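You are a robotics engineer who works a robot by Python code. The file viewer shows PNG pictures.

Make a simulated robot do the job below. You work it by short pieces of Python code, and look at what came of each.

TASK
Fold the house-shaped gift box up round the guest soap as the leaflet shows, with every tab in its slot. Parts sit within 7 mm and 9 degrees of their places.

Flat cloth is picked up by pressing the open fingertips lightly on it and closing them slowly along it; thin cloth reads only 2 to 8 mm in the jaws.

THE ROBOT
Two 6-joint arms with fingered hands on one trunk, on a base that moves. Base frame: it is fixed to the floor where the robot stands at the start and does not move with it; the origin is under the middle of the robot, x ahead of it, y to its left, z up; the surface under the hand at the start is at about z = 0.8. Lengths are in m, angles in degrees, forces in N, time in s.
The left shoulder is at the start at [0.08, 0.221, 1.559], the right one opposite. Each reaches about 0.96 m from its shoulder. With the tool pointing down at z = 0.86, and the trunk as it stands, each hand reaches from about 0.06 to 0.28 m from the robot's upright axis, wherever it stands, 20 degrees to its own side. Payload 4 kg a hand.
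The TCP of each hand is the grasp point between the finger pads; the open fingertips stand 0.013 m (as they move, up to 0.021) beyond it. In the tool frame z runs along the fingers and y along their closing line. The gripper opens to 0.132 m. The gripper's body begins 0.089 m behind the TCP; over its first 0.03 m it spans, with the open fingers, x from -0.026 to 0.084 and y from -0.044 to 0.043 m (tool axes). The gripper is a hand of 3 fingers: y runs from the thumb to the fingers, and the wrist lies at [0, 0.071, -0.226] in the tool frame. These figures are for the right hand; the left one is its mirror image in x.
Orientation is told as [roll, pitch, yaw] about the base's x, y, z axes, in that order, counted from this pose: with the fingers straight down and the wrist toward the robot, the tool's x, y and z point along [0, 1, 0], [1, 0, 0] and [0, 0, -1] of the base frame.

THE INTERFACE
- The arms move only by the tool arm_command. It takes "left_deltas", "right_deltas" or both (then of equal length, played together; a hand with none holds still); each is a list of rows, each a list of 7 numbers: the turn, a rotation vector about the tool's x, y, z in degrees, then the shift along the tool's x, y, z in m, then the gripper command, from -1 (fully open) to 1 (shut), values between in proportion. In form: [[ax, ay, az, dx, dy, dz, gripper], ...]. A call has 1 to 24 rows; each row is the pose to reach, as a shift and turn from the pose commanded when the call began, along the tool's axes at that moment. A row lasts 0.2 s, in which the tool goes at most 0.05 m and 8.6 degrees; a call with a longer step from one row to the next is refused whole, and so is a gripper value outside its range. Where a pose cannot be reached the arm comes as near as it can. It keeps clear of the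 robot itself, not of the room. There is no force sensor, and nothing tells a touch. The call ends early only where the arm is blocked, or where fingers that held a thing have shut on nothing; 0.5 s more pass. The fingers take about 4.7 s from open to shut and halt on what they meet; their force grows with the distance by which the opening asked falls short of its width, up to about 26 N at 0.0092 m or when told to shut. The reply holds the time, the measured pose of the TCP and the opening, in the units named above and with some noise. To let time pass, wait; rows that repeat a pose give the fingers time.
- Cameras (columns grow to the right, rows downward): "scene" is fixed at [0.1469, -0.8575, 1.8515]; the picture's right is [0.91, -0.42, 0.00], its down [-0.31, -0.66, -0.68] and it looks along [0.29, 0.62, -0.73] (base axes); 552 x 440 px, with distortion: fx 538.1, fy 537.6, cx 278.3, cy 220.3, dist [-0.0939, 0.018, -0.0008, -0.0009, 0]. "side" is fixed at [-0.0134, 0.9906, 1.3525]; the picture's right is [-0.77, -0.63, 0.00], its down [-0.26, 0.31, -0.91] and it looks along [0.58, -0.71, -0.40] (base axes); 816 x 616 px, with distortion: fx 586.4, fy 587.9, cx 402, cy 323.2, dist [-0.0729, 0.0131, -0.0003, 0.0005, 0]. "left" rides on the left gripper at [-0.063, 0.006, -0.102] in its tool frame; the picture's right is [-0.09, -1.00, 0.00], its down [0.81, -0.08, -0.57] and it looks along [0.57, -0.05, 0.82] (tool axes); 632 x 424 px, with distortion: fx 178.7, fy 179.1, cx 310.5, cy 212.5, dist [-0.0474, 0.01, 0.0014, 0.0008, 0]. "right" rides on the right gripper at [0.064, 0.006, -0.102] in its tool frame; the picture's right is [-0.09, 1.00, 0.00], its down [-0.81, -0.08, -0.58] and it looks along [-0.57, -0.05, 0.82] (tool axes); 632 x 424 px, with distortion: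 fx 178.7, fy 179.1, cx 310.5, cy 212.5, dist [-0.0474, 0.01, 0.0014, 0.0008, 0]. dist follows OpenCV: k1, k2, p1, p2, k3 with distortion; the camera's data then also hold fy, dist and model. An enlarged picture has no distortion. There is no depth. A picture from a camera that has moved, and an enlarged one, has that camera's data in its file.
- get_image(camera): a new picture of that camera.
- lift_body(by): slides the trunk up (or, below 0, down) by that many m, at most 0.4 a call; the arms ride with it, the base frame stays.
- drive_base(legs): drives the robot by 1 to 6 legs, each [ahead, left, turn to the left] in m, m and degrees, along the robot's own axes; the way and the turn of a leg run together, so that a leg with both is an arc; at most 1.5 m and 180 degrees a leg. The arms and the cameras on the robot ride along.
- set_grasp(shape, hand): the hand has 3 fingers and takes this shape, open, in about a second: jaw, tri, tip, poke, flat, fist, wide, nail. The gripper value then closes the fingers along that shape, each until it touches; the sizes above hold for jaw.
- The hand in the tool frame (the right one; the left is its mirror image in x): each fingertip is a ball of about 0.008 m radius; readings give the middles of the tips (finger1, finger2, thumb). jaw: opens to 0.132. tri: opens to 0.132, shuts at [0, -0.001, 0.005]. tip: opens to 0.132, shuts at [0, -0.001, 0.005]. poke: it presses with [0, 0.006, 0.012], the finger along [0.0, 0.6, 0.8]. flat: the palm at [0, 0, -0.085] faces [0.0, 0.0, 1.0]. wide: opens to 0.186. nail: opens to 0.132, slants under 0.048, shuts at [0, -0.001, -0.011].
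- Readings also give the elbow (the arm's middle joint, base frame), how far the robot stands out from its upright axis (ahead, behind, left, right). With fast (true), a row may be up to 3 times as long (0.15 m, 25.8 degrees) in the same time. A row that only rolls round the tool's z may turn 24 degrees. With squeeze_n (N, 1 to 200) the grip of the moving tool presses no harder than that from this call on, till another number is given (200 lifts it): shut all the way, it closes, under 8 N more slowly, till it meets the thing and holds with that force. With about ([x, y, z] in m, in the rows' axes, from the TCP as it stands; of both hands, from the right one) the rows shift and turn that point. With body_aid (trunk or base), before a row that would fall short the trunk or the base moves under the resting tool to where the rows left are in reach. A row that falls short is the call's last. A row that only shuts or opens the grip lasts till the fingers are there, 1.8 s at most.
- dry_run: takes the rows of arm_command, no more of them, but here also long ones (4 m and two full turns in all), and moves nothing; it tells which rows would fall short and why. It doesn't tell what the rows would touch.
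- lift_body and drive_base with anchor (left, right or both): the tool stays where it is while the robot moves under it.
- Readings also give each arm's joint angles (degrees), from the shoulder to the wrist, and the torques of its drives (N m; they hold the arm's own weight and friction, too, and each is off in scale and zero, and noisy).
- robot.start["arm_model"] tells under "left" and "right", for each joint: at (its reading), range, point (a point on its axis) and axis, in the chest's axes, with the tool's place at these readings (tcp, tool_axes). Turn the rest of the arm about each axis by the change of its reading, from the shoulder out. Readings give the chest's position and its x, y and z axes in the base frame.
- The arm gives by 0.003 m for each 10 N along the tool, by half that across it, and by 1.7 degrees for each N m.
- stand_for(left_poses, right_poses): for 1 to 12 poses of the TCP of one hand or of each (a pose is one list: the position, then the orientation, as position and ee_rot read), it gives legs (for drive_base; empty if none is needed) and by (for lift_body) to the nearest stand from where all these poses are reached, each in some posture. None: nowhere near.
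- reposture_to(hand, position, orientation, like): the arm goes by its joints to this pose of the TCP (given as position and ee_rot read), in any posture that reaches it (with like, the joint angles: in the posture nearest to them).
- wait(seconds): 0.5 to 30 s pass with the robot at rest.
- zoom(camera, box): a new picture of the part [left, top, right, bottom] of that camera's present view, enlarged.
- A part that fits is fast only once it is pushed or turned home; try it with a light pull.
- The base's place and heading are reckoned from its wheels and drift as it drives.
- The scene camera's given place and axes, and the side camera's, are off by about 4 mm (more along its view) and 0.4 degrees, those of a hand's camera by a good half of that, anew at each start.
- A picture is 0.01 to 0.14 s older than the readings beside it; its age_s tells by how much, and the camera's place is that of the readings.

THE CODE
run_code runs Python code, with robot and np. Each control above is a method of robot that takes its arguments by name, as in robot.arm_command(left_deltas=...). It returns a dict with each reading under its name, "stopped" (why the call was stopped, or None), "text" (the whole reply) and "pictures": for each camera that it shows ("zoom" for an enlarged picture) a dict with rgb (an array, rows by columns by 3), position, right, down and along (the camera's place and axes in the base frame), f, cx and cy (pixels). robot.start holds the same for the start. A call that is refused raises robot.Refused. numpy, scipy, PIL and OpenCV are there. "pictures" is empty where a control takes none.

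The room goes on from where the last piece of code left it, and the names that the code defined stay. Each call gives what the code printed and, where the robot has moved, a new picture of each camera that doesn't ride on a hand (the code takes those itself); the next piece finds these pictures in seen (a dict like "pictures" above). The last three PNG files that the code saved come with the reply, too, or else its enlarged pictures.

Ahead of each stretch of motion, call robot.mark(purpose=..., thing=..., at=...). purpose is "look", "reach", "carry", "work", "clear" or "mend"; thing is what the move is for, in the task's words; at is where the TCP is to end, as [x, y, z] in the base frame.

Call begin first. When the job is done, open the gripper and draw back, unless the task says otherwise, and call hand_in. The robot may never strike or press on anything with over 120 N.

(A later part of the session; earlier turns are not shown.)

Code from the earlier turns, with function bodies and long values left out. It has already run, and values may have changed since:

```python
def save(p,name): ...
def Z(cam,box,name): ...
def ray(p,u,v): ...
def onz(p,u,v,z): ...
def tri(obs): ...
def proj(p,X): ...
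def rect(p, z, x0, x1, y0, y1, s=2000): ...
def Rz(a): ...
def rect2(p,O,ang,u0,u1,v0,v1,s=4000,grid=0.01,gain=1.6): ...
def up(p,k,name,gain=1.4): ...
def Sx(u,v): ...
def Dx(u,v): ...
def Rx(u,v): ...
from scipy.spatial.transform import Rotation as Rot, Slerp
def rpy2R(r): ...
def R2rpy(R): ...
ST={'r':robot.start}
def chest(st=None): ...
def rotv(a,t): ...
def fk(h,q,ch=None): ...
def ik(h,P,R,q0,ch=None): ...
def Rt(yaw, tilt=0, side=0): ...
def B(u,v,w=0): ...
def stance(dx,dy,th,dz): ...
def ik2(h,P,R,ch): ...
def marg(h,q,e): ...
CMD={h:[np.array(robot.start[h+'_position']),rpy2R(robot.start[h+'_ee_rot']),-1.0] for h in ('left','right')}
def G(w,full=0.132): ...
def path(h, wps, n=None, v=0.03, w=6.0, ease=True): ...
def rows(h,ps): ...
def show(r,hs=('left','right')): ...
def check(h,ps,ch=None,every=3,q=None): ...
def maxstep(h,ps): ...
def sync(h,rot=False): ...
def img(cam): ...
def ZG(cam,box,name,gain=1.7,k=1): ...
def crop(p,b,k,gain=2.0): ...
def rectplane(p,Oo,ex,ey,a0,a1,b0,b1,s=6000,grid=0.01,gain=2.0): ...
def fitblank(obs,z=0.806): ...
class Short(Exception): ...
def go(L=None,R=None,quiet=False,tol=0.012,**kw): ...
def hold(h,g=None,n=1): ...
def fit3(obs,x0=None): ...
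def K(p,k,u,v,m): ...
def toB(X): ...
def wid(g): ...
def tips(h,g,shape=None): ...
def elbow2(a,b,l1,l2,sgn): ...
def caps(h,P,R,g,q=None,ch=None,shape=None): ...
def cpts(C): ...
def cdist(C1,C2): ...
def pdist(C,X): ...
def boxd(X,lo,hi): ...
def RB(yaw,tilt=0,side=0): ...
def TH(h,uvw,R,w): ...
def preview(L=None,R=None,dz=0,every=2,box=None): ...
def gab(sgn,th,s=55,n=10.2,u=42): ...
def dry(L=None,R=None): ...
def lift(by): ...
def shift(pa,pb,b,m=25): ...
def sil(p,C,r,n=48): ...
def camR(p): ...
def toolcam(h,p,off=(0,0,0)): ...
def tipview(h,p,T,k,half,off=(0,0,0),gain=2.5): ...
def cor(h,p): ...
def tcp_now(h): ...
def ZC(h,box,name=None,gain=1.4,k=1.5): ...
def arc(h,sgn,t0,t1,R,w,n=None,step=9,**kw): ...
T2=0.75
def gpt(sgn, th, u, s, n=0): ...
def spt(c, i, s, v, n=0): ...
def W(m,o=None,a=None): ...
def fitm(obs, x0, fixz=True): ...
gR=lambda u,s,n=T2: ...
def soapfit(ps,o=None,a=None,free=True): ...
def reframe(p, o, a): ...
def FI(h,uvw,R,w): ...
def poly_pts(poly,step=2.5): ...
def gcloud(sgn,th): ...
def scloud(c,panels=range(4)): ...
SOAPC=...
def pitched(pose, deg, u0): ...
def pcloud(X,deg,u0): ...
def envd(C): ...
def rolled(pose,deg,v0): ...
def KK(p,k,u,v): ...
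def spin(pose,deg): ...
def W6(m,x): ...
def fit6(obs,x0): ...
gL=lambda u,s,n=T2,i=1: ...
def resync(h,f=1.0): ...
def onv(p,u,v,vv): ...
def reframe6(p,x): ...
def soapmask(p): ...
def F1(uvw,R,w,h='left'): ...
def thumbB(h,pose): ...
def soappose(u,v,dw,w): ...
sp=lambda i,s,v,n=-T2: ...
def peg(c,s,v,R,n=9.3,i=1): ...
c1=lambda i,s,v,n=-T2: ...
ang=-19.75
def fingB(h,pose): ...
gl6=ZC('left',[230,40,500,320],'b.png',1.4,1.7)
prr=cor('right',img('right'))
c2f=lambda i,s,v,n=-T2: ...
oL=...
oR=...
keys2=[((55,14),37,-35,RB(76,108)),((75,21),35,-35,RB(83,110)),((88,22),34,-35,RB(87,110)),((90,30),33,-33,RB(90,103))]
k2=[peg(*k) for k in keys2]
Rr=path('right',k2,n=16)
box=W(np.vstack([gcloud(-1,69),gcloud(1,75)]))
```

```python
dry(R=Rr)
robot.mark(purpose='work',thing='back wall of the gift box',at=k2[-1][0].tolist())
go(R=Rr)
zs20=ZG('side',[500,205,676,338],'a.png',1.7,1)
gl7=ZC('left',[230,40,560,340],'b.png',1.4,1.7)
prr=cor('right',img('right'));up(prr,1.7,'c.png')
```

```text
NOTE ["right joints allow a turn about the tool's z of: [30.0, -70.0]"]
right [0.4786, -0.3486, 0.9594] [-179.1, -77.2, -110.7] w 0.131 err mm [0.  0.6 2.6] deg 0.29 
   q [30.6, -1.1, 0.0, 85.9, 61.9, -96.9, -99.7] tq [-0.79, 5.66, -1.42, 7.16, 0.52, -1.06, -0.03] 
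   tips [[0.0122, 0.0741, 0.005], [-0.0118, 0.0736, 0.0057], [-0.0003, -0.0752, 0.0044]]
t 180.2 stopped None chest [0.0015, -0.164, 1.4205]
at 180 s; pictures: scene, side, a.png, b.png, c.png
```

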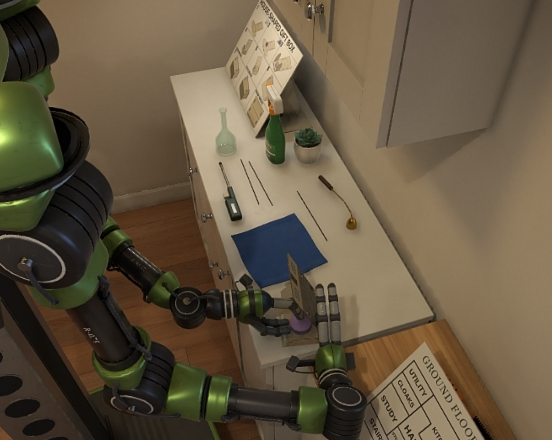

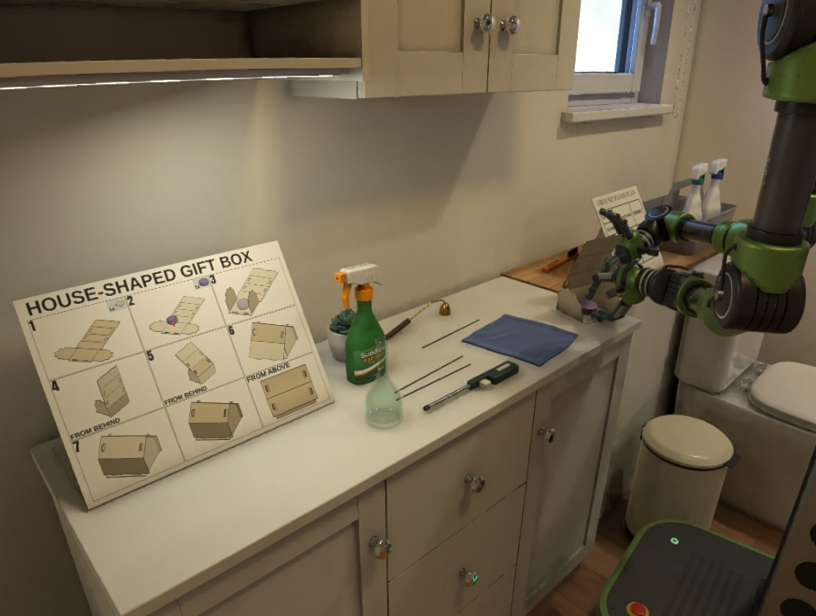

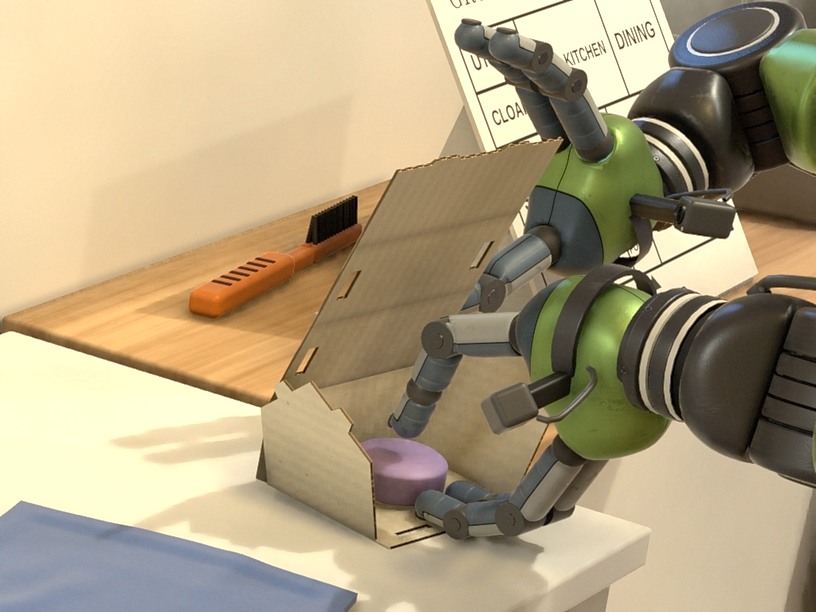

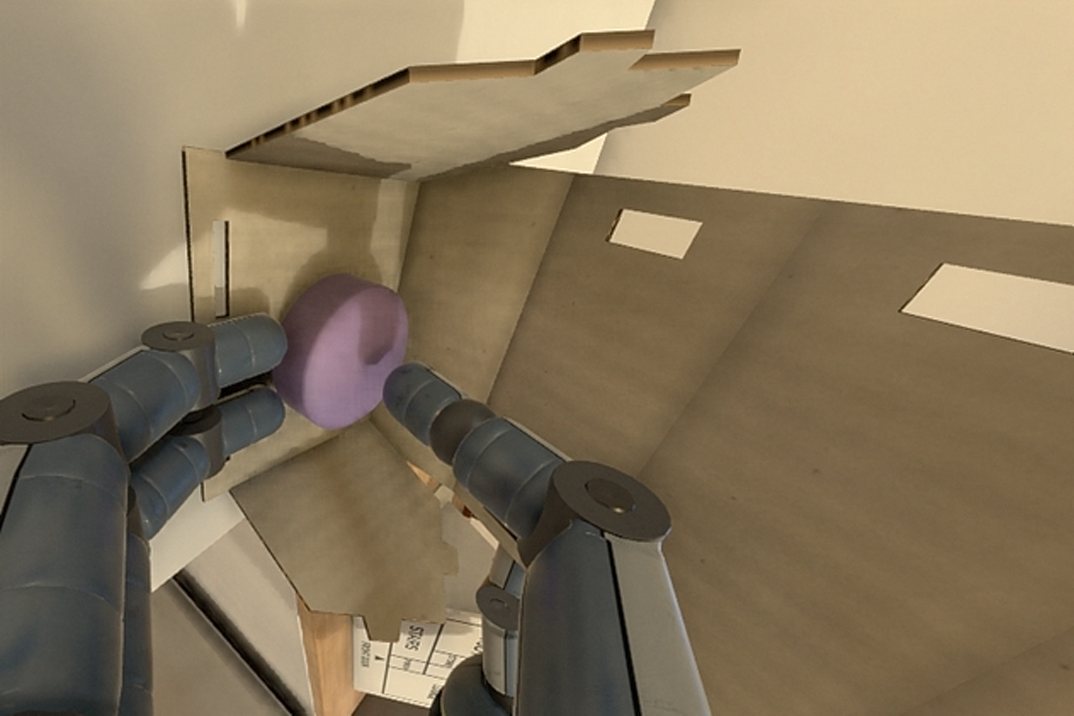

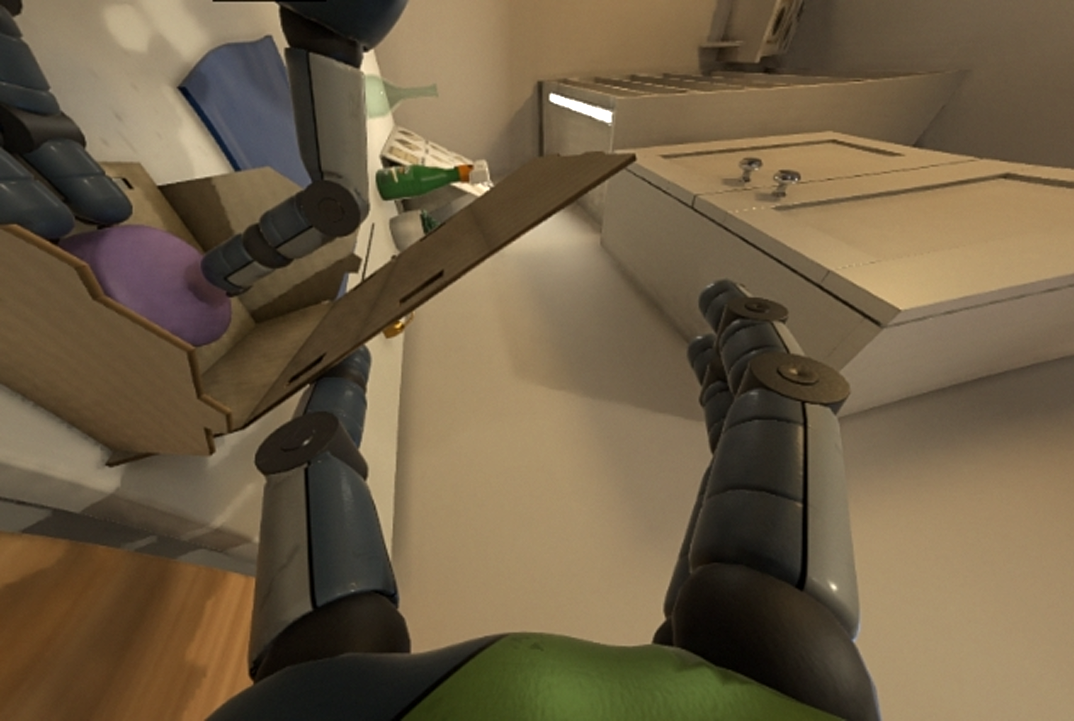

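```python
gr7=ZC('right',[0,70,270,300],'a.png',1.7,1.7)
zsc3=ZG('scene',[262,250,354,353],'b.png',1.7,1.7)
zs21=ZG('side',[540,225,640,330],'c.png',1.7,1.2)
cf=lambda i,s,v,n=-T2:(lambda x:spt([x[0],x[1],x[2],0],i,s,v,n))
gLf=lambda u,s,n=-T2:(lambda x:gpt(1,x[3],u,s,n))
gRf=lambda u,s,n=-T2:(lambda x:gpt(-1,x[4],u,s,n))
oL=[K(gl7,1.7,186,147,(0,50,0)),K(gl7,1.7,204,502,(0,-50,0)),K(gl7,1.7,229,221,(10,37,0)),K(gl7,1.7,230,490,(9.2,-49.3,0)),K(gl7,1.7,370,417,(85.8,-49.3,0)),K(gl7,1.7,419,182,(85.8,49.3,0)),
 K(gl7,1.7,574,175,cf(1,0,57.6)),K(gl7,1.7,654,233,cf(1,26,47.7)),K(gl7,1.7,822,200,cf(2,0,57.6)),K(gl7,1.7,941,263,cf(2,16.2,51.5)),K(gl7,1.7,900,312,cf(2,16.2,44)),
 K(gl7,1.7,410,82,gLf(9.2,48.5)),K(gl7,1.7,738,65,gLf(47.5,80.5)),K(gl7,1.7,312,611,gRf(9.2,48.5)),K(gl7,1.7,443,622,gRf(47.5,80.5))]
xl=fit6(oL,[90.,30,0,75,69])
```

```text
dO [-0.7 -0.6 -1. ] roll,pitch,yaw [-0.1 -2.5 -0.2] par [ 91.3  23.1 -13.7  73.5  68.2] res 2.8
at 180 s; pictures: a.png, b.png, c.png
```

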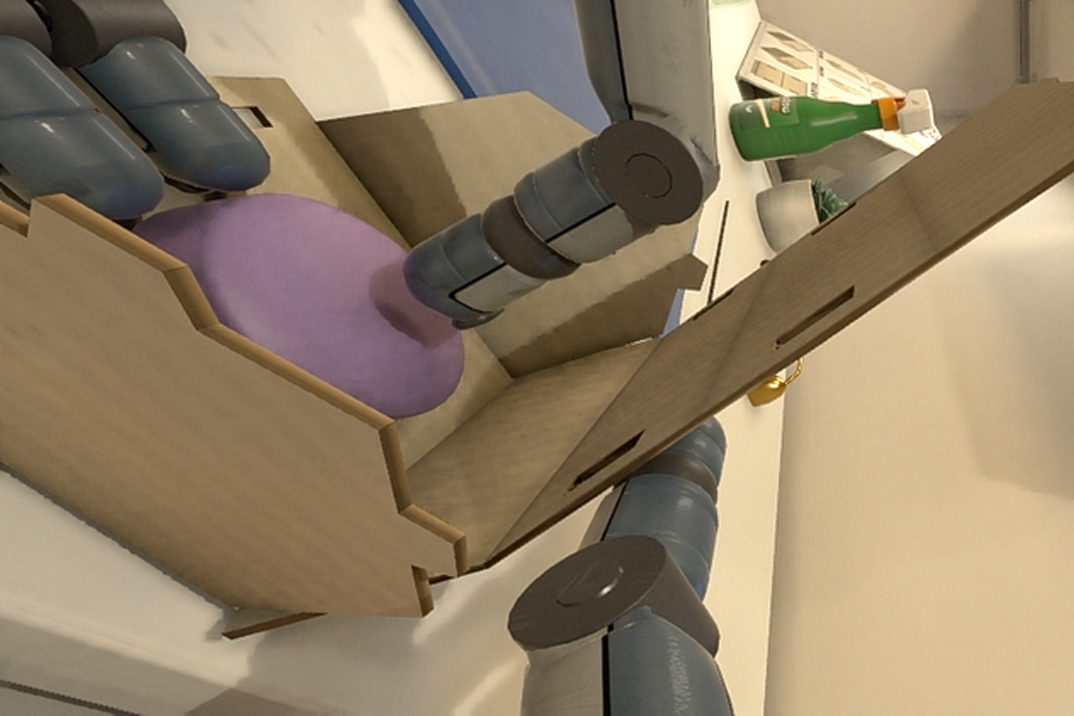

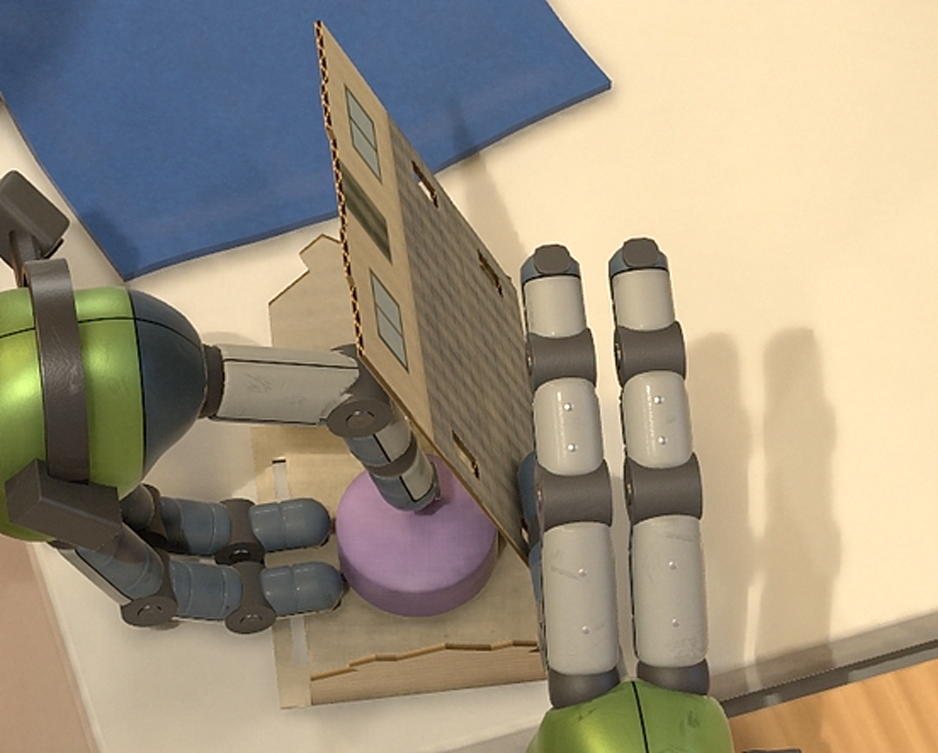

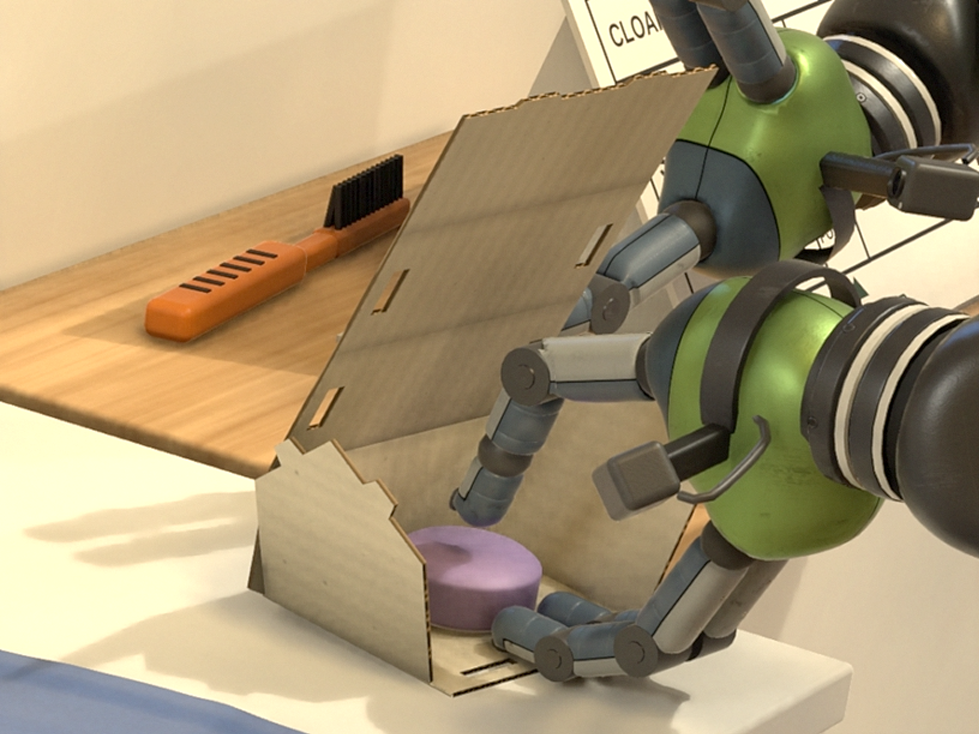

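```python
cf=lambda i,s,v,n=-T2:(lambda x:spt([x[0],x[1],0,0],i,s,v,n))
gLf=lambda u,s,n=-T2:(lambda x:gpt(1,x[2],u,s,n))
gRf=lambda u,s,n=-T2:(lambda x:gpt(-1,x[3],u,s,n))
oL=[K(gl7,1.7,186,147,(0,50,0)),K(gl7,1.7,204,502,(0,-50,0)),K(gl7,1.7,229,221,(10,37,0)),K(gl7,1.7,230,490,(9.2,-49.3,0)),K(gl7,1.7,370,417,(85.8,-49.3,0)),K(gl7,1.7,419,182,(85.8,49.3,0)),
 K(gl7,1.7,574,175,cf(1,0,57.6)),K(gl7,1.7,654,233,cf(1,26,47.7)),K(gl7,1.7,822,200,cf(2,0,57.6)),
 K(gl7,1.7,410,82,gLf(9.2,48.5)),K(gl7,1.7,738,65,gLf(47.5,80.5)),K(gl7,1.7,312,611,gRf(9.2,48.5)),K(gl7,1.7,443,622,gRf(47.5,80.5))]
oR=[K(gr7,1.7,283,79,(0,50,0)),K(gr7,1.7,318,121,(9.2,49.3,0)),K(gr7,1.7,512,377,(85.8,49.3,0)),K(gr7,1.7,224,632,cf(0,0,-57.6)),K(gr7,1.7,488,563,cf(1,0,-57.6)),K(gr7,1.7,659,339,cf(1,0,57.6)),K(gr7,1.7,607,462,cf(1,26,-47.7)),K(gr7,1.7,815,318,cf(2,26,-47.7)),K(gr7,1.7,708,412,cf(2,0,-57.6)),K(gr7,1.7,940,252,cf(3,0,-57.6)),K(prr,1.7,635,155,cf(3,48.7,-57.6)),K(prr,1.7,542,155,cf(3,48.7,57.6)),
 K(gr7,1.7,528,92,gLf(9.2,48.5)),K(gr7,1.7,663,335,gLf(85.8,48.5)),K(gr7,1.7,380,428,gRf(47.5,80.5,T2)),K(gr7,1.7,421,616,gRf(85.8,48.5,T2))]
xl=fit6(oL,[90.,30,75,69]);xr=fit6(oR,[90.,30,75,69]);xa=fit6(oL+oR,[90.,30,75,69])
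def resid(obs,x):
    for p,u,v,m in obs: print((proj(p,W6(m(x[6:]) if callable(m) else list(m),x))[0]-[u,v]).round(1),end=' ')
    print()
resid(oR,xr);resid(oL,xl)
# intersect the picks of the roof slots with the roof plane (per camera)
def onplane(p,x,u,v,p0,nrm):
    q=reframe6(p,x);o=toB(q['position']);d=toB(onz(q,u,v,q['position'][2]-0.1))-o
    d0=np.array(q['along'])@Rz(ang)
    t=((p0-o)@nrm)/(d@nrm);return o+t*d
def onroof(p,x,k,u,v,c,i,n=-T2):
    p0=spt(c,i,0,0,n);es=spt(c,i,1,0,n)-p0;nr=np.cross(es,[0,1,0]);_,uu,vv=KK(p,k,u,v);X=onplane(p,x,uu,vv,p0,nr);return np.array([(X-p0)@es,X[1]]).round(1)
c_=[xl[6],xl[7],0,0]
for uv in [(620,208),(702,222),(684,259),(605,240),(941,263),(900,312),(822,200)]: print(onroof(gl7,xl,1.7,*uv,c_,1),end=' ')
print()
def ongab(p,x,k,u,v,sgn,th,n):
    p0=gpt(sgn,th,0,0,n);es=gpt(sgn,th,0,1,n)-p0;nr=np.cross(es,[1,0,0]);_,uu,vv=KK(p,k,u,v);X=onplane(p,x,uu,vv,p0,nr);return np.array([X[0],(X-p0)@es]).round(1)
for uv in [(25,237),(31,198),(162,272),(199,332),(380,428),(399,514),(454,546),(457,575),(412,567),(421,616)]: print(ongab(gr7,xr,1.7,*uv,-1,xr[9],T2),end=' ')
```

```text
dO [-0.8 -0.7 -0.9] roll,pitch,yaw [-0.1 -2.3 -0.2] par [89.1 24.7 73.4 68. ] res 2.3
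dO [ 2.6 -1.6  0.8] roll,pitch,yaw [-0.1 -3.7  0. ] par [91.6 19.6 74.  67.7] res 6.3
dO [ 2.3 -1.1 -0.7] roll,pitch,yaw [-1.  -3.4 -0.1] par [90.7 20.7 73.6 67.3] res 11.0
[1.7 1. ] [-1.  1.] [2.3 0.3] [-6.3  1.8] [ 2.3 -3.3] [ 3.7 -2.9] [ 3.6 -2.3] [ 2.2 -0.7] [-4.5  1.8] [-1.5  0.9] [-0.2  0.4] [-3.9  1.5] [-1.2 -1. ] [ 0.  -1.3] [-1.2  1.5] [ 4.8 -0.4] 
[0.2 1.6] [0.7 0.6] [ 0.1 -0.8] [-0.7 -0.3] [-1.1  1.4] [-0.1 -0.5] [ 2.3 -1.2] [-2.2 -0.5] [1.  0.6] [ 0.6 -0.3] [-0.9 -0. ] [-0.8 -0.2] [ 0.3 -0. ] 
[16.1 51.4] [35.3 51.5] [35.8 44. ] [16.  43.9] [69.  51.6] [69.3 44.1] [51.4 57.7] 
[22.8 59.8] [19.9 66.8] [27.7 73.4] [33.9 69.2] [47.1 81.2] [61.3 68.6] [67.7 72.4] [74.4 66.3] [72.8 58.6] [86.2 46.1]
at 180 s; pictures: none, as the robot has not moved
```

```python
def tipsB(h,P=None):
    r=ST['r'];R=rpy2R(r[h+'_ee_rot']);P=np.array(r[h+'_position']) if P is None else P
    return np.array([toB(P+R@np.array(t)) for t in r[h+'_fingertips']]).round(1)
Pm=np.mean([tcp_now('right') for _ in range(4)],0)
print(tipsB('right'),tipsB('right',Pm)[2],thumbB('right',CMD['right']))
def T(*o): 
    r=tri([KK(*a) for a in o]);return r
for nm,a,b in [('c2 L',(574,175),(659,339)),('gableL rear',(419,182),(512,377)),('FL',(186,147),(283,79)),('gL eave',(410,82),(528,92)),('c3 L',(822,200),(768,262)),('slot1L',(654,233),(712,305))]:
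    X=tri([KK(gl7,1.7,*a),KK(gr7,1.7,*b)]);print(nm,toB(X[0] if isinstance(X,tuple) else X).round(1), X[1] if isinstance(X,tuple) else '')
# right edge of the strip on plane v=-57.6 from the right camera
def onvp(p,k,u,v,vv):
    _,uu,v2=KK(p,k,u,v);o=toB(p['position']);d=toB(onz(p,uu,v2,p['position'][2]-0.1))-o;return (o+d*(vv-o[1])/d[1]).round(1)
for uv in [(224,632),(488,563),(708,412),(940,252)]: print(onvp(gr7,1.7,*uv,-58.5))
print(onvp(prr,1.7,635,155,-58.5))
for uv in [(249,586),(290,438),(464,115)]: print(onvp(zs21,1.2,*uv,57.6))
```

```text
[[ 65.9 -64.6 229.9]
 [ 89.9 -63.9 229.7]
 [ 78.9 -32.1  84.2]] [ 80.6 -32.5  85.3] [ 78.6 -33.   82.3]
c2 L [85.6 56.5 50.9] [0.9, 0.9]
gableL rear [87.5 48.7  2.9] [1.7, 1.7]
FL [ 1.1 50.2 -1.8] [1.2, 1.2]
gL eave [ 8.5 63.1 45.4] [1.3, 1.3]
c3 L [64.7 57.2 97.7] [0.2, 0.2]
slot1L [73.7 47.2 76.1] [1.0, 1.0]
[ 89.1 -58.5   6.7]
[ 85.7 -58.5  53.3]
[ 62.3 -58.5 103.3]
[ 40.6 -58.5 149.4]
[ 20.  -58.5 193.3]
[83.9 57.6 14.5]
[73.3 57.6 72.3]
[ 17.5  57.6 198.1]
at 180 s; pictures: none, as the robot has not moved
```

```python
RE=np.array([0.0005,0.0,0.0025])   # right hand's standing offset (measured - commanded)
def pegc(c2,s,v,R,n=9.1,c1=90):
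    p=peg((c1,c2),s,v,R,n);return (p[0]-RE,p[1],p[2])
k3=[pegc(33,31,-30,RB(90,90)),pegc(42,28.5,-26,RB(90,76))]
Rr=path('right',k3,n=9)
preview(None,Rr,every=2,box=box)
S=W(scloud([90,42,0,0]));print(pdist(caps('left',*CMD['left']),S))
kf=peg((90,50),27.4,-26,RB(90,76));print('final thumb vs tab',pdist([c for c in caps('right',*kf)],W(gcloud(-1,92))))
dry(R=Rr)
Rs=RB(-90,0,56);print(Rs.T@Rz(ang))
```

```text
0 L[  82. -101.  -45.  -72.] e0 R[ 87.  61. -97. -99.] e0 LR(39, thumb, thumb) L((-5.5), fing, counter) R((74.3), thumb, counter) sign58 boxL((25.1), fing) boxR((15.4), thumb)
2 L[  82. -101.  -45.  -72.] e0 R[ 92.  55. -97. -94.] e0 LR(37, thumb, thumb) L((-5.5), fing, counter) R((71.7), thumb, counter) sign67 boxL((25.1), fing) boxR((17.4), thumb)
4 L[  82. -101.  -45.  -72.] e0 R[ 98.  48. -97. -90.] e0 LR(35, thumb, thumb) L((-5.5), fing, counter) R((69.3), thumb, counter) sign78 boxL((25.1), fing) boxR((20.2), thumb)
6 L[  82. -101.  -45.  -72.] e0 R[103.  40. -98. -85.] e0 LR(32, thumb, thumb) L((-5.5), fing, counter) R((67.3), thumb, counter) sign91 boxL((25.1), fing) boxR((23.8), thumb)
8 L[  82. -101.  -45.  -72.] e0 R[105.  36. -99. -82.] e0 LR(30, thumb, thumb) L((-5.5), fing, counter) R((66.3), thumb, counter) sign99 boxL((25.1), fing) boxR((26.1), thumb)
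(np.float64(9.1), 'thumbp')
final thumb vs tab (np.float64(5.8), 'thumb')
[[ 0.5592 -0.      0.829 ]
 [-0.     -1.      0.    ]
 [ 0.829  -0.     -0.5592]]
at 180 s; pictures: scene, side
```

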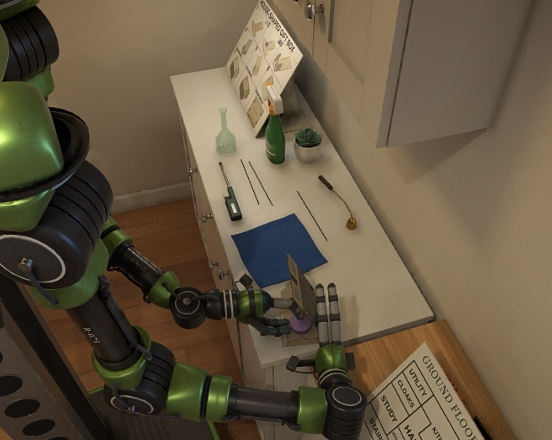

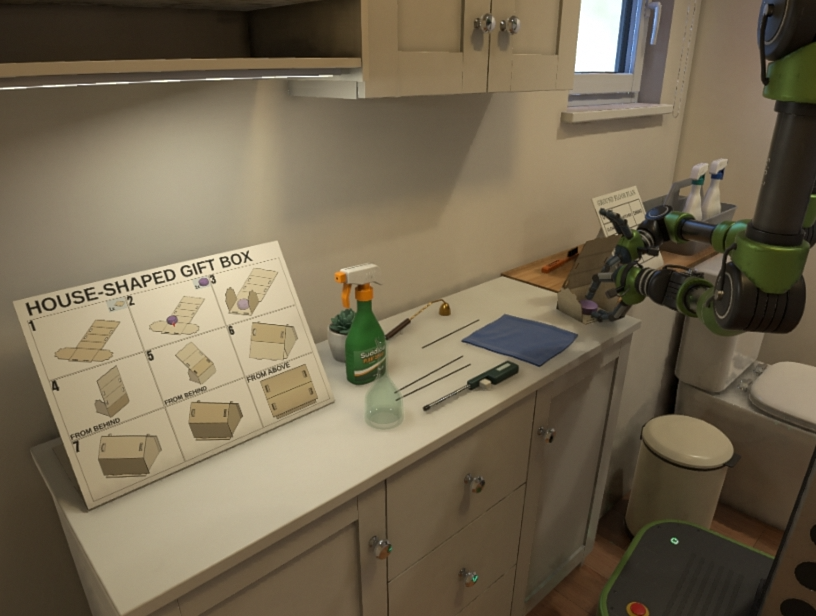

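```python
k3=[pegc(32,31,-30,RB(90,90)),pegc(40,28.7,-26,RB(90,77))]
Rr=path('right',k3,n=9)
robot.mark(purpose='work',thing='roof of the gift box',at=k3[-1][0].tolist())
go(R=Rr)
print(tipsB('right')[2],tipsB('left'),ST['r']['left_joint torques'],toB(ST['r']['left_position'])-toB(CMD['left'][0]))
zs22=ZG('side',[540,225,640,330],'a.png',1.7,1.2)
gl8=ZC('left',[230,40,560,340],'b.png',1.4,1.7)
prr=cor('right',img('right'));up(prr,1.7,'c.png')
```

```text
NOTE ["right joints allow a turn about the tool's z of: [30.0, -80.0]"]
right [0.4895, -0.3104, 0.9536] [-1.9, -76.8, 72.4] w 0.131 err mm [ 0.6 -0.4  2.9] deg 0.56 
   q [19.2, -3.4, 0.0, 104.7, 37.2, -98.3, -83.1] tq [-1.03, 4.71, -0.84, 6.96, 0.34, -0.7, 0.05] 
   tips [[0.0122, 0.0741, 0.005], [-0.0118, 0.0736, 0.0057], [0.0003, -0.0762, 0.0037]]
t 182.8 stopped None chest [0.0012, -0.1638, 1.4205]
[ 76.1 -27.2  75.8] [[ 12.9   6.8   8.5]
 [ 15.7 -17.5   8. ]
 [ 42.8  -3.3  41.8]] [0.58, 0.76, -0.54, 2.24, 0.53, 0.74, 0.33] [-1.2017 -1.304   6.7052]
at 183 s; pictures: scene, side, a.png, b.png, c.png
```

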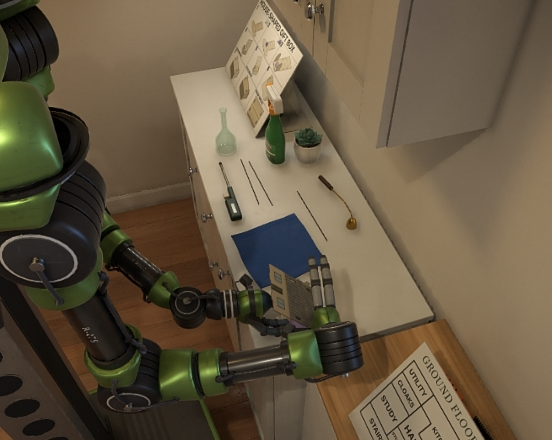

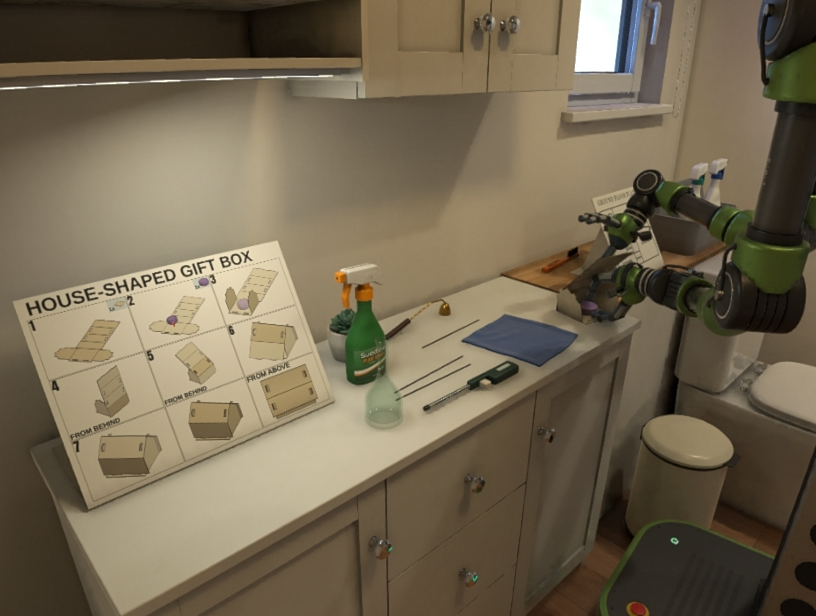

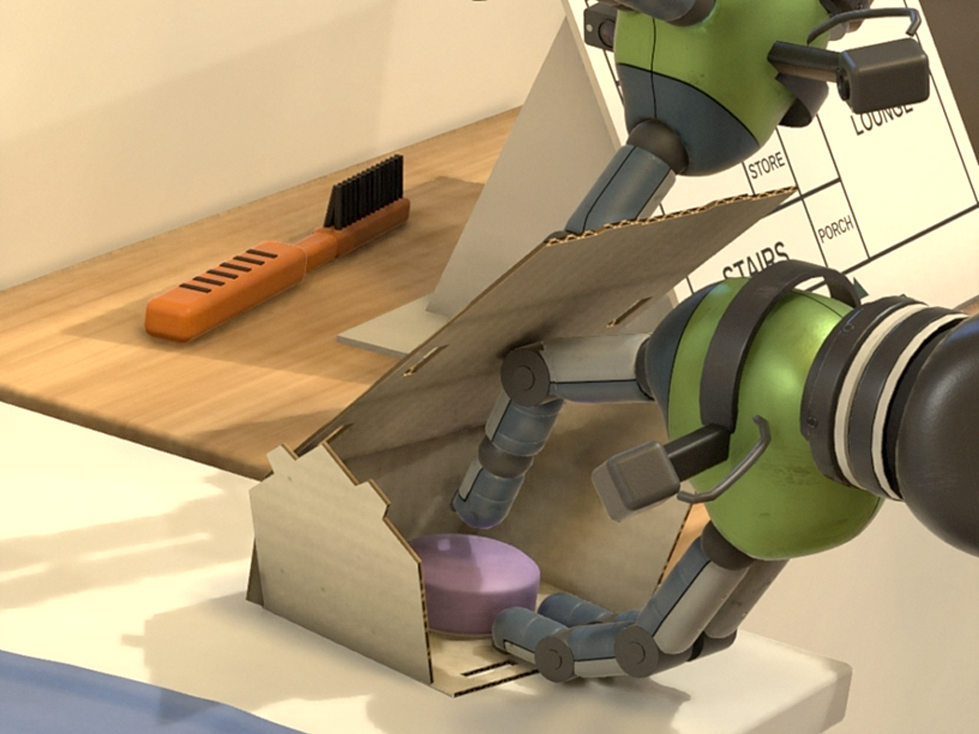

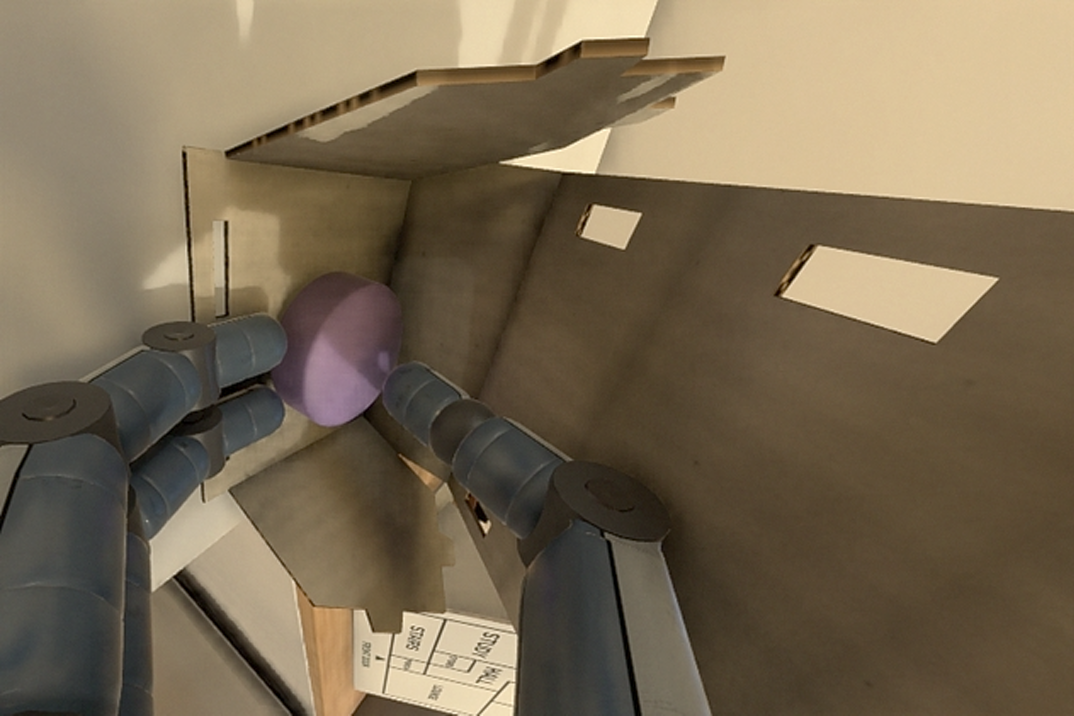

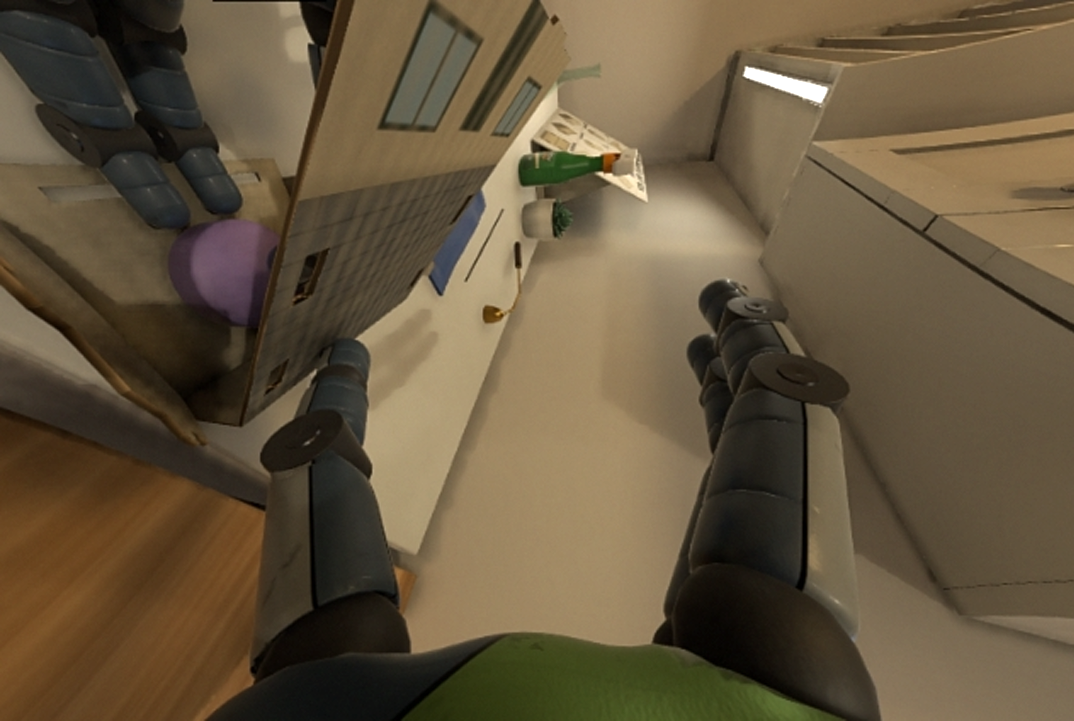

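```python
oL=[K(gl8,1.7,186,147,(0,50,0)),K(gl8,1.7,204,502,(0,-50,0)),K(gl8,1.7,229,221,(10,37,0)),K(gl8,1.7,230,489,(9.2,-49.3,0)),K(gl8,1.7,363,415,(85.8,-49.3,0)),K(gl8,1.7,411,180,(85.8,49.3,0)),
 K(gl8,1.7,563,173,cf(1,0,57.6)),K(gl8,1.7,642,213,cf(1,35.5,51.5)),K(gl8,1.7,574,235,cf(1,16.2,44)),K(gl8,1.7,810,243,cf(2,16.2,51.5)),K(gl8,1.7,773,295,cf(2,16.2,44)),K(gl8,1.7,999,278,cf(2,35.5,51.5)),K(gl8,1.7,937,343,cf(2,35.5,44)),
 K(gl8,1.7,417,85,gLf(9.2,48.5)),K(gl8,1.7,723,71,gLf(47.5,80.5)),K(gl8,1.7,313,606,gRf(9.2,48.5)),K(gl8,1.7,443,612,gRf(47.5,80.5))]
xl=fit6(oL,[90.,40,75,69]);resid(oL,xl)
print(soapfit([reframe6(gl8,xl)],free=False))
# left path
R0L=CMD['left'][1]
def tcpB(u,v,w,R,g): return (B(u,v,w),R,g)
print(toB(CMD['left'][0]))
gl_=CMD['left'][2]
def midR(Ra,Rb,t): return Slerp([0,1],Rot.from_matrix([Ra,Rb]))(t).as_matrix()
w1=FI('left',(12.5,-4.4,10.5),R0L,0.028)
w2=FI('left',(-5,-4,16),R0L,0.028)
w3=tcpB(-14,-2,40,midR(R0L,Rs,0.45),gl_)
w4=tcpB(-18,-1,50,Rs,gl_)
Lr=path('left',[w1,w2,w3,w4],n=20)
BX=W(np.vstack([gcloud(-1,68),gcloud(1,73.5),scloud([90,40,0,0]),SOAPC]))
preview(Lr,None,every=2,box=BX);print(maxstep('left',Lr))
dry(L=Lr)
```

```text
dO [-1.  -0.9  0.2] roll,pitch,yaw [-0.2  0.4 -0.3] par [90.5 42.8 73.4 67.9] res 2.0
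[0.7 1.3] [0.6 0.6] [-0.3 -1.2] [-1.2 -0. ] [-0.7  0.5] [-0.7 -0.1] [ 0.5 -0.7] [2.  0.1] [ 1.2 -0.1] [-1.3 -0.1] [-0.9 -0.6] [1.3 0.2] [-0.6  0.5] [ 0.5 -0.5] [-1.5 -0. ] [ 0.5 -0. ] [-0.2  0. ] 
(array([50.6, -5.2]), np.float64(6.9))
[25.3603 -3.7825 21.1948]
0 L[  83. -101.  -45.  -73.] e0 R[104.  37. -98. -83.] e0 LR(30, thumb, thumb) L((-1.2), fing, counter) R((66.9), thumb, counter) sign97 boxL((2.5), fing) boxR((-1.8), thumb)
2 L[ 87. -98. -48. -75.] e0 R[104.  37. -98. -83.] e0 LR(44, thumb, thumb) L((9.1), fing, counter) R((66.9), thumb, counter) sign97 boxL((17.9), thumbp) boxR((-1.8), thumb)
4 L[ 87. -95. -56. -68.] e0 R[104.  37. -98. -83.] e0 LR(55, thumb, thumb) L((9.4), fing, counter) R((66.9), thumb, counter) sign97 boxL((26.2), thumbp) boxR((-1.8), thumb)
6 L[ 87. -92. -64. -60.] e0 R[104.  37. -98. -83.] e0 LR(63, thumb, thumb) L((9.4), fing, counter) R((66.9), thumb, counter) sign97 boxL((29.6), thumb) boxR((-1.8), thumb)
8 L[ 87. -88. -71. -52.] e0 R[104.  37. -98. -83.] e0 LR(68, thumb, thumb) L((10.2), fing, counter) R((66.9), thumb, counter) sign97 boxL((32.0), thumb) boxR((-1.8), thumb)
10 L[ 87. -83. -77. -45.] e0 R[104.  37. -98. -83.] e0 LR(61, wrist, elb) L((12.7), fing, counter) R((66.9), thumb, counter) sign97 boxL((33.8), fing) boxR((-1.8), thumb)
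12 L[ 87. -78. -82. -37.] e0 R[104.  37. -98. -83.] e0 LR(51, wrist, elb) L((16.4), fing, counter) R((66.9), thumb, counter) sign97 boxL((34.6), fing) boxR((-1.8), thumb)
14 L[ 88. -73. -87. -29.] e0 R[104.  37. -98. -83.] e0 LR(41, wrist, elb) L((21.3), fing, counter) R((66.9), thumb, counter) sign97 boxL((36.4), fing) boxR((-1.8), thumb)
16 L[ 89. -68. -90. -22.] e0 R[104.  37. -98. -83.] e0 LR(34, wrist, elb) L((26.7), fing, counter) R((66.9), thumb, counter) sign97 boxL((38.0), thumb) boxR((-1.8), thumb)
18 L[ 90. -65. -92. -18.] e0 R[104.  37. -98. -83.] e0 LR(30, wrist, elb) L((29.8), fing, counter) R((66.9), thumb, counter) sign97 boxL((38.5), thumb) boxR((-1.8), thumb)
19 L[ 90. -64. -92. -18.] e0 R[104.  37. -98. -83.] e0 LR(30, wrist, elb) L((30.3), fing, counter) R((66.9), thumb, counter) sign97 boxL((38.5), thumb) boxR((-1.8), thumb)
(np.float64(0.01482298784312916), np.float64(5.865624232307389))
at 183 s; pictures: scene, side
```

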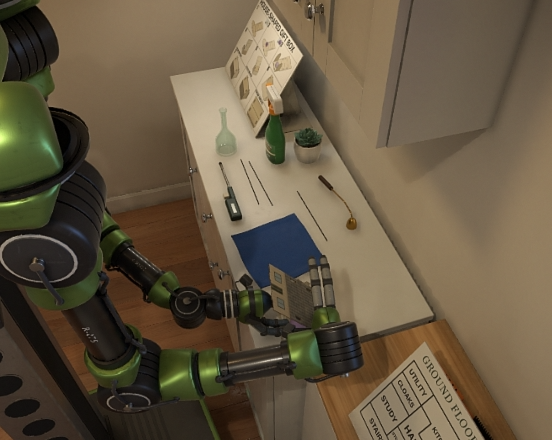

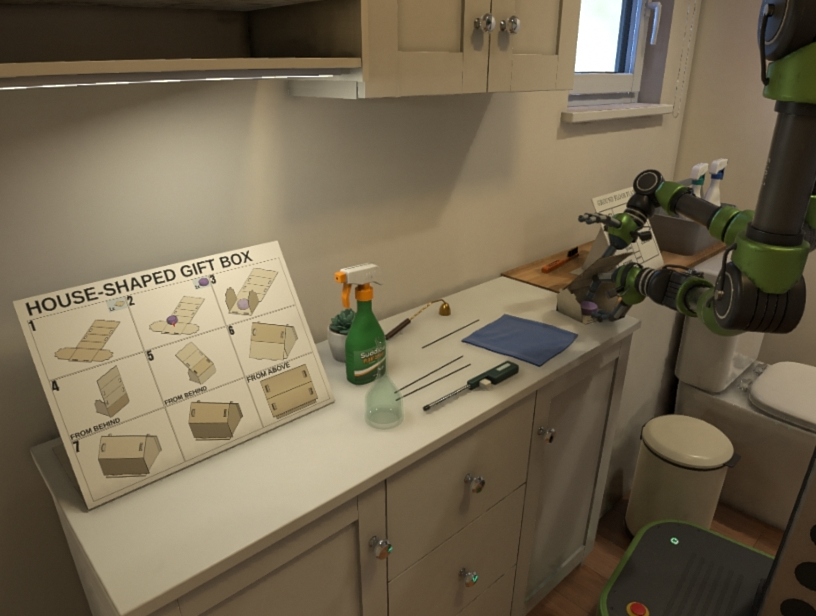

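```python
robot.mark(purpose='reach',thing='gables of the gift box',at=B(22,-1,42).tolist())
go(L=path('left',[w1],n=3,ease=False))
zs23=ZG('side',[540,225,640,330],'a.png',1.7,1.2)
sh_=shift(zs22,zs23,[205,360,330,430]);print(sh_)
print(tipsB('left'))
```

```text
NOTE ["left joints allow a turn about the tool's z of: [40.0, -300.0]"]
left [0.4438, -0.2819, 0.8338] [0.1, 48.0, 163.4] w 0.0294 err mm [0.2 1.7 0.8] deg 0.14 
   q [-60.8, -6.5, 0.0, 83.9, -100.1, -45.0, -73.9] tq [0.8, 4.4, -0.51, 5.56, -0.6, -0.48, 0.17] 
   tips [[-0.0124, 0.0264, 0.0066], [0.0114, 0.0261, 0.0076], [-0.0007, -0.0229, 0.0046]]
t 184.1 stopped None chest [0.0028, -0.1628, 1.4209]
[15.04  5.19  0.58]
[[  9.7   9.6   7. ]
 [ 11.9 -14.1   6.5]
 [ 41.8  -0.4  44.9]]
at 185 s; pictures: scene, side, a.png
```

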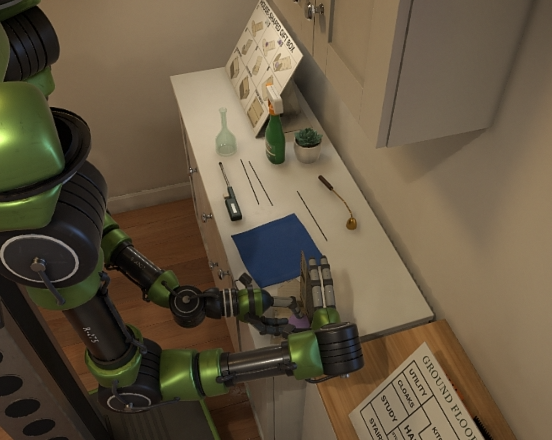

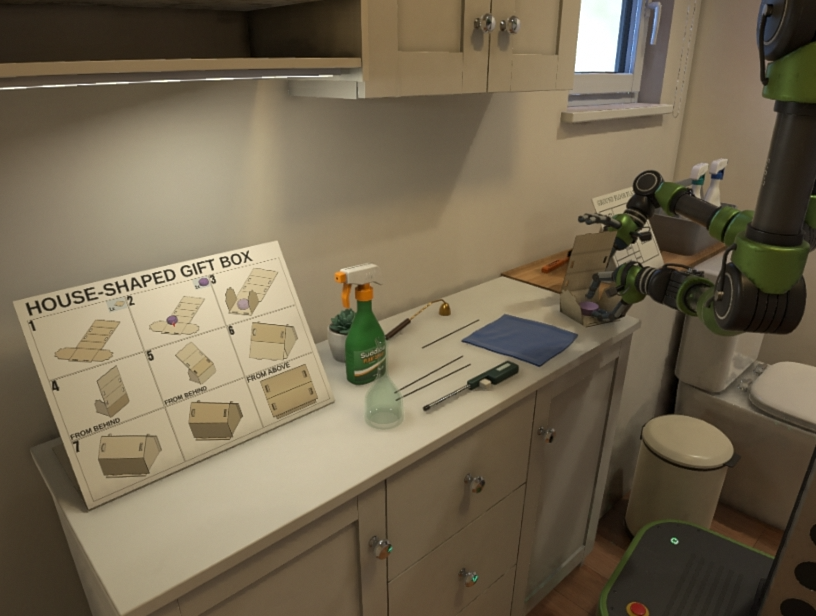

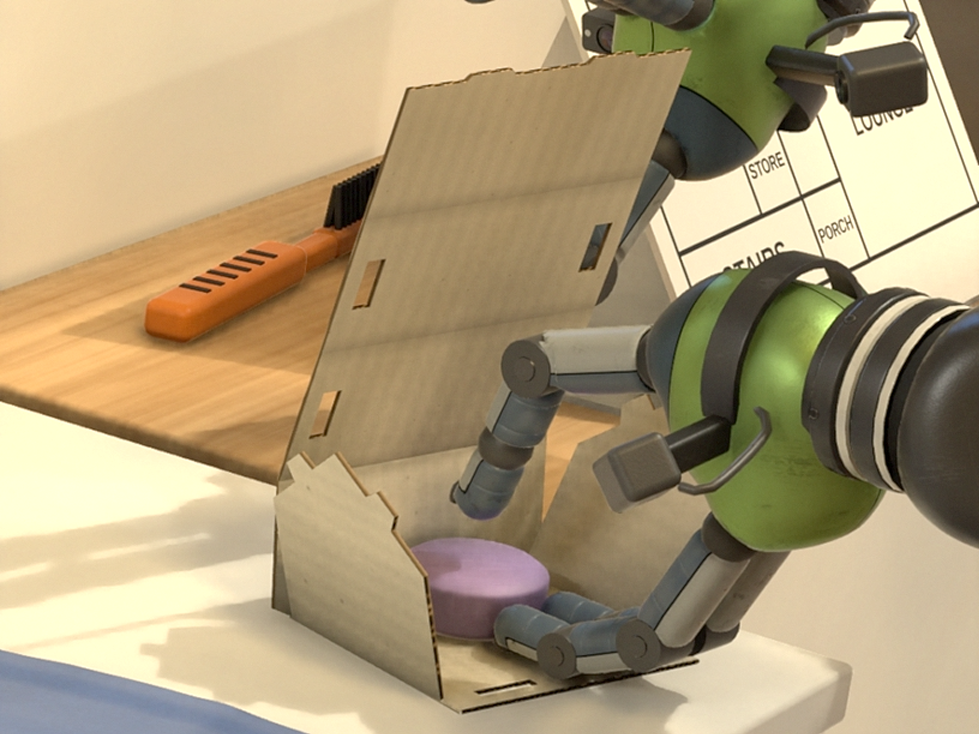

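```python
gl9=ZC('left',[190,10,560,370],'a.png',1.4,1.7)
prr=cor('right',img('right'));up(prr,1.7,'b.png')
zsc4=ZG('scene',[255,270,347,353],'c.png',1.7,1.7)
```

```text
at 185 s; pictures: a.png, b.png, c.png
```

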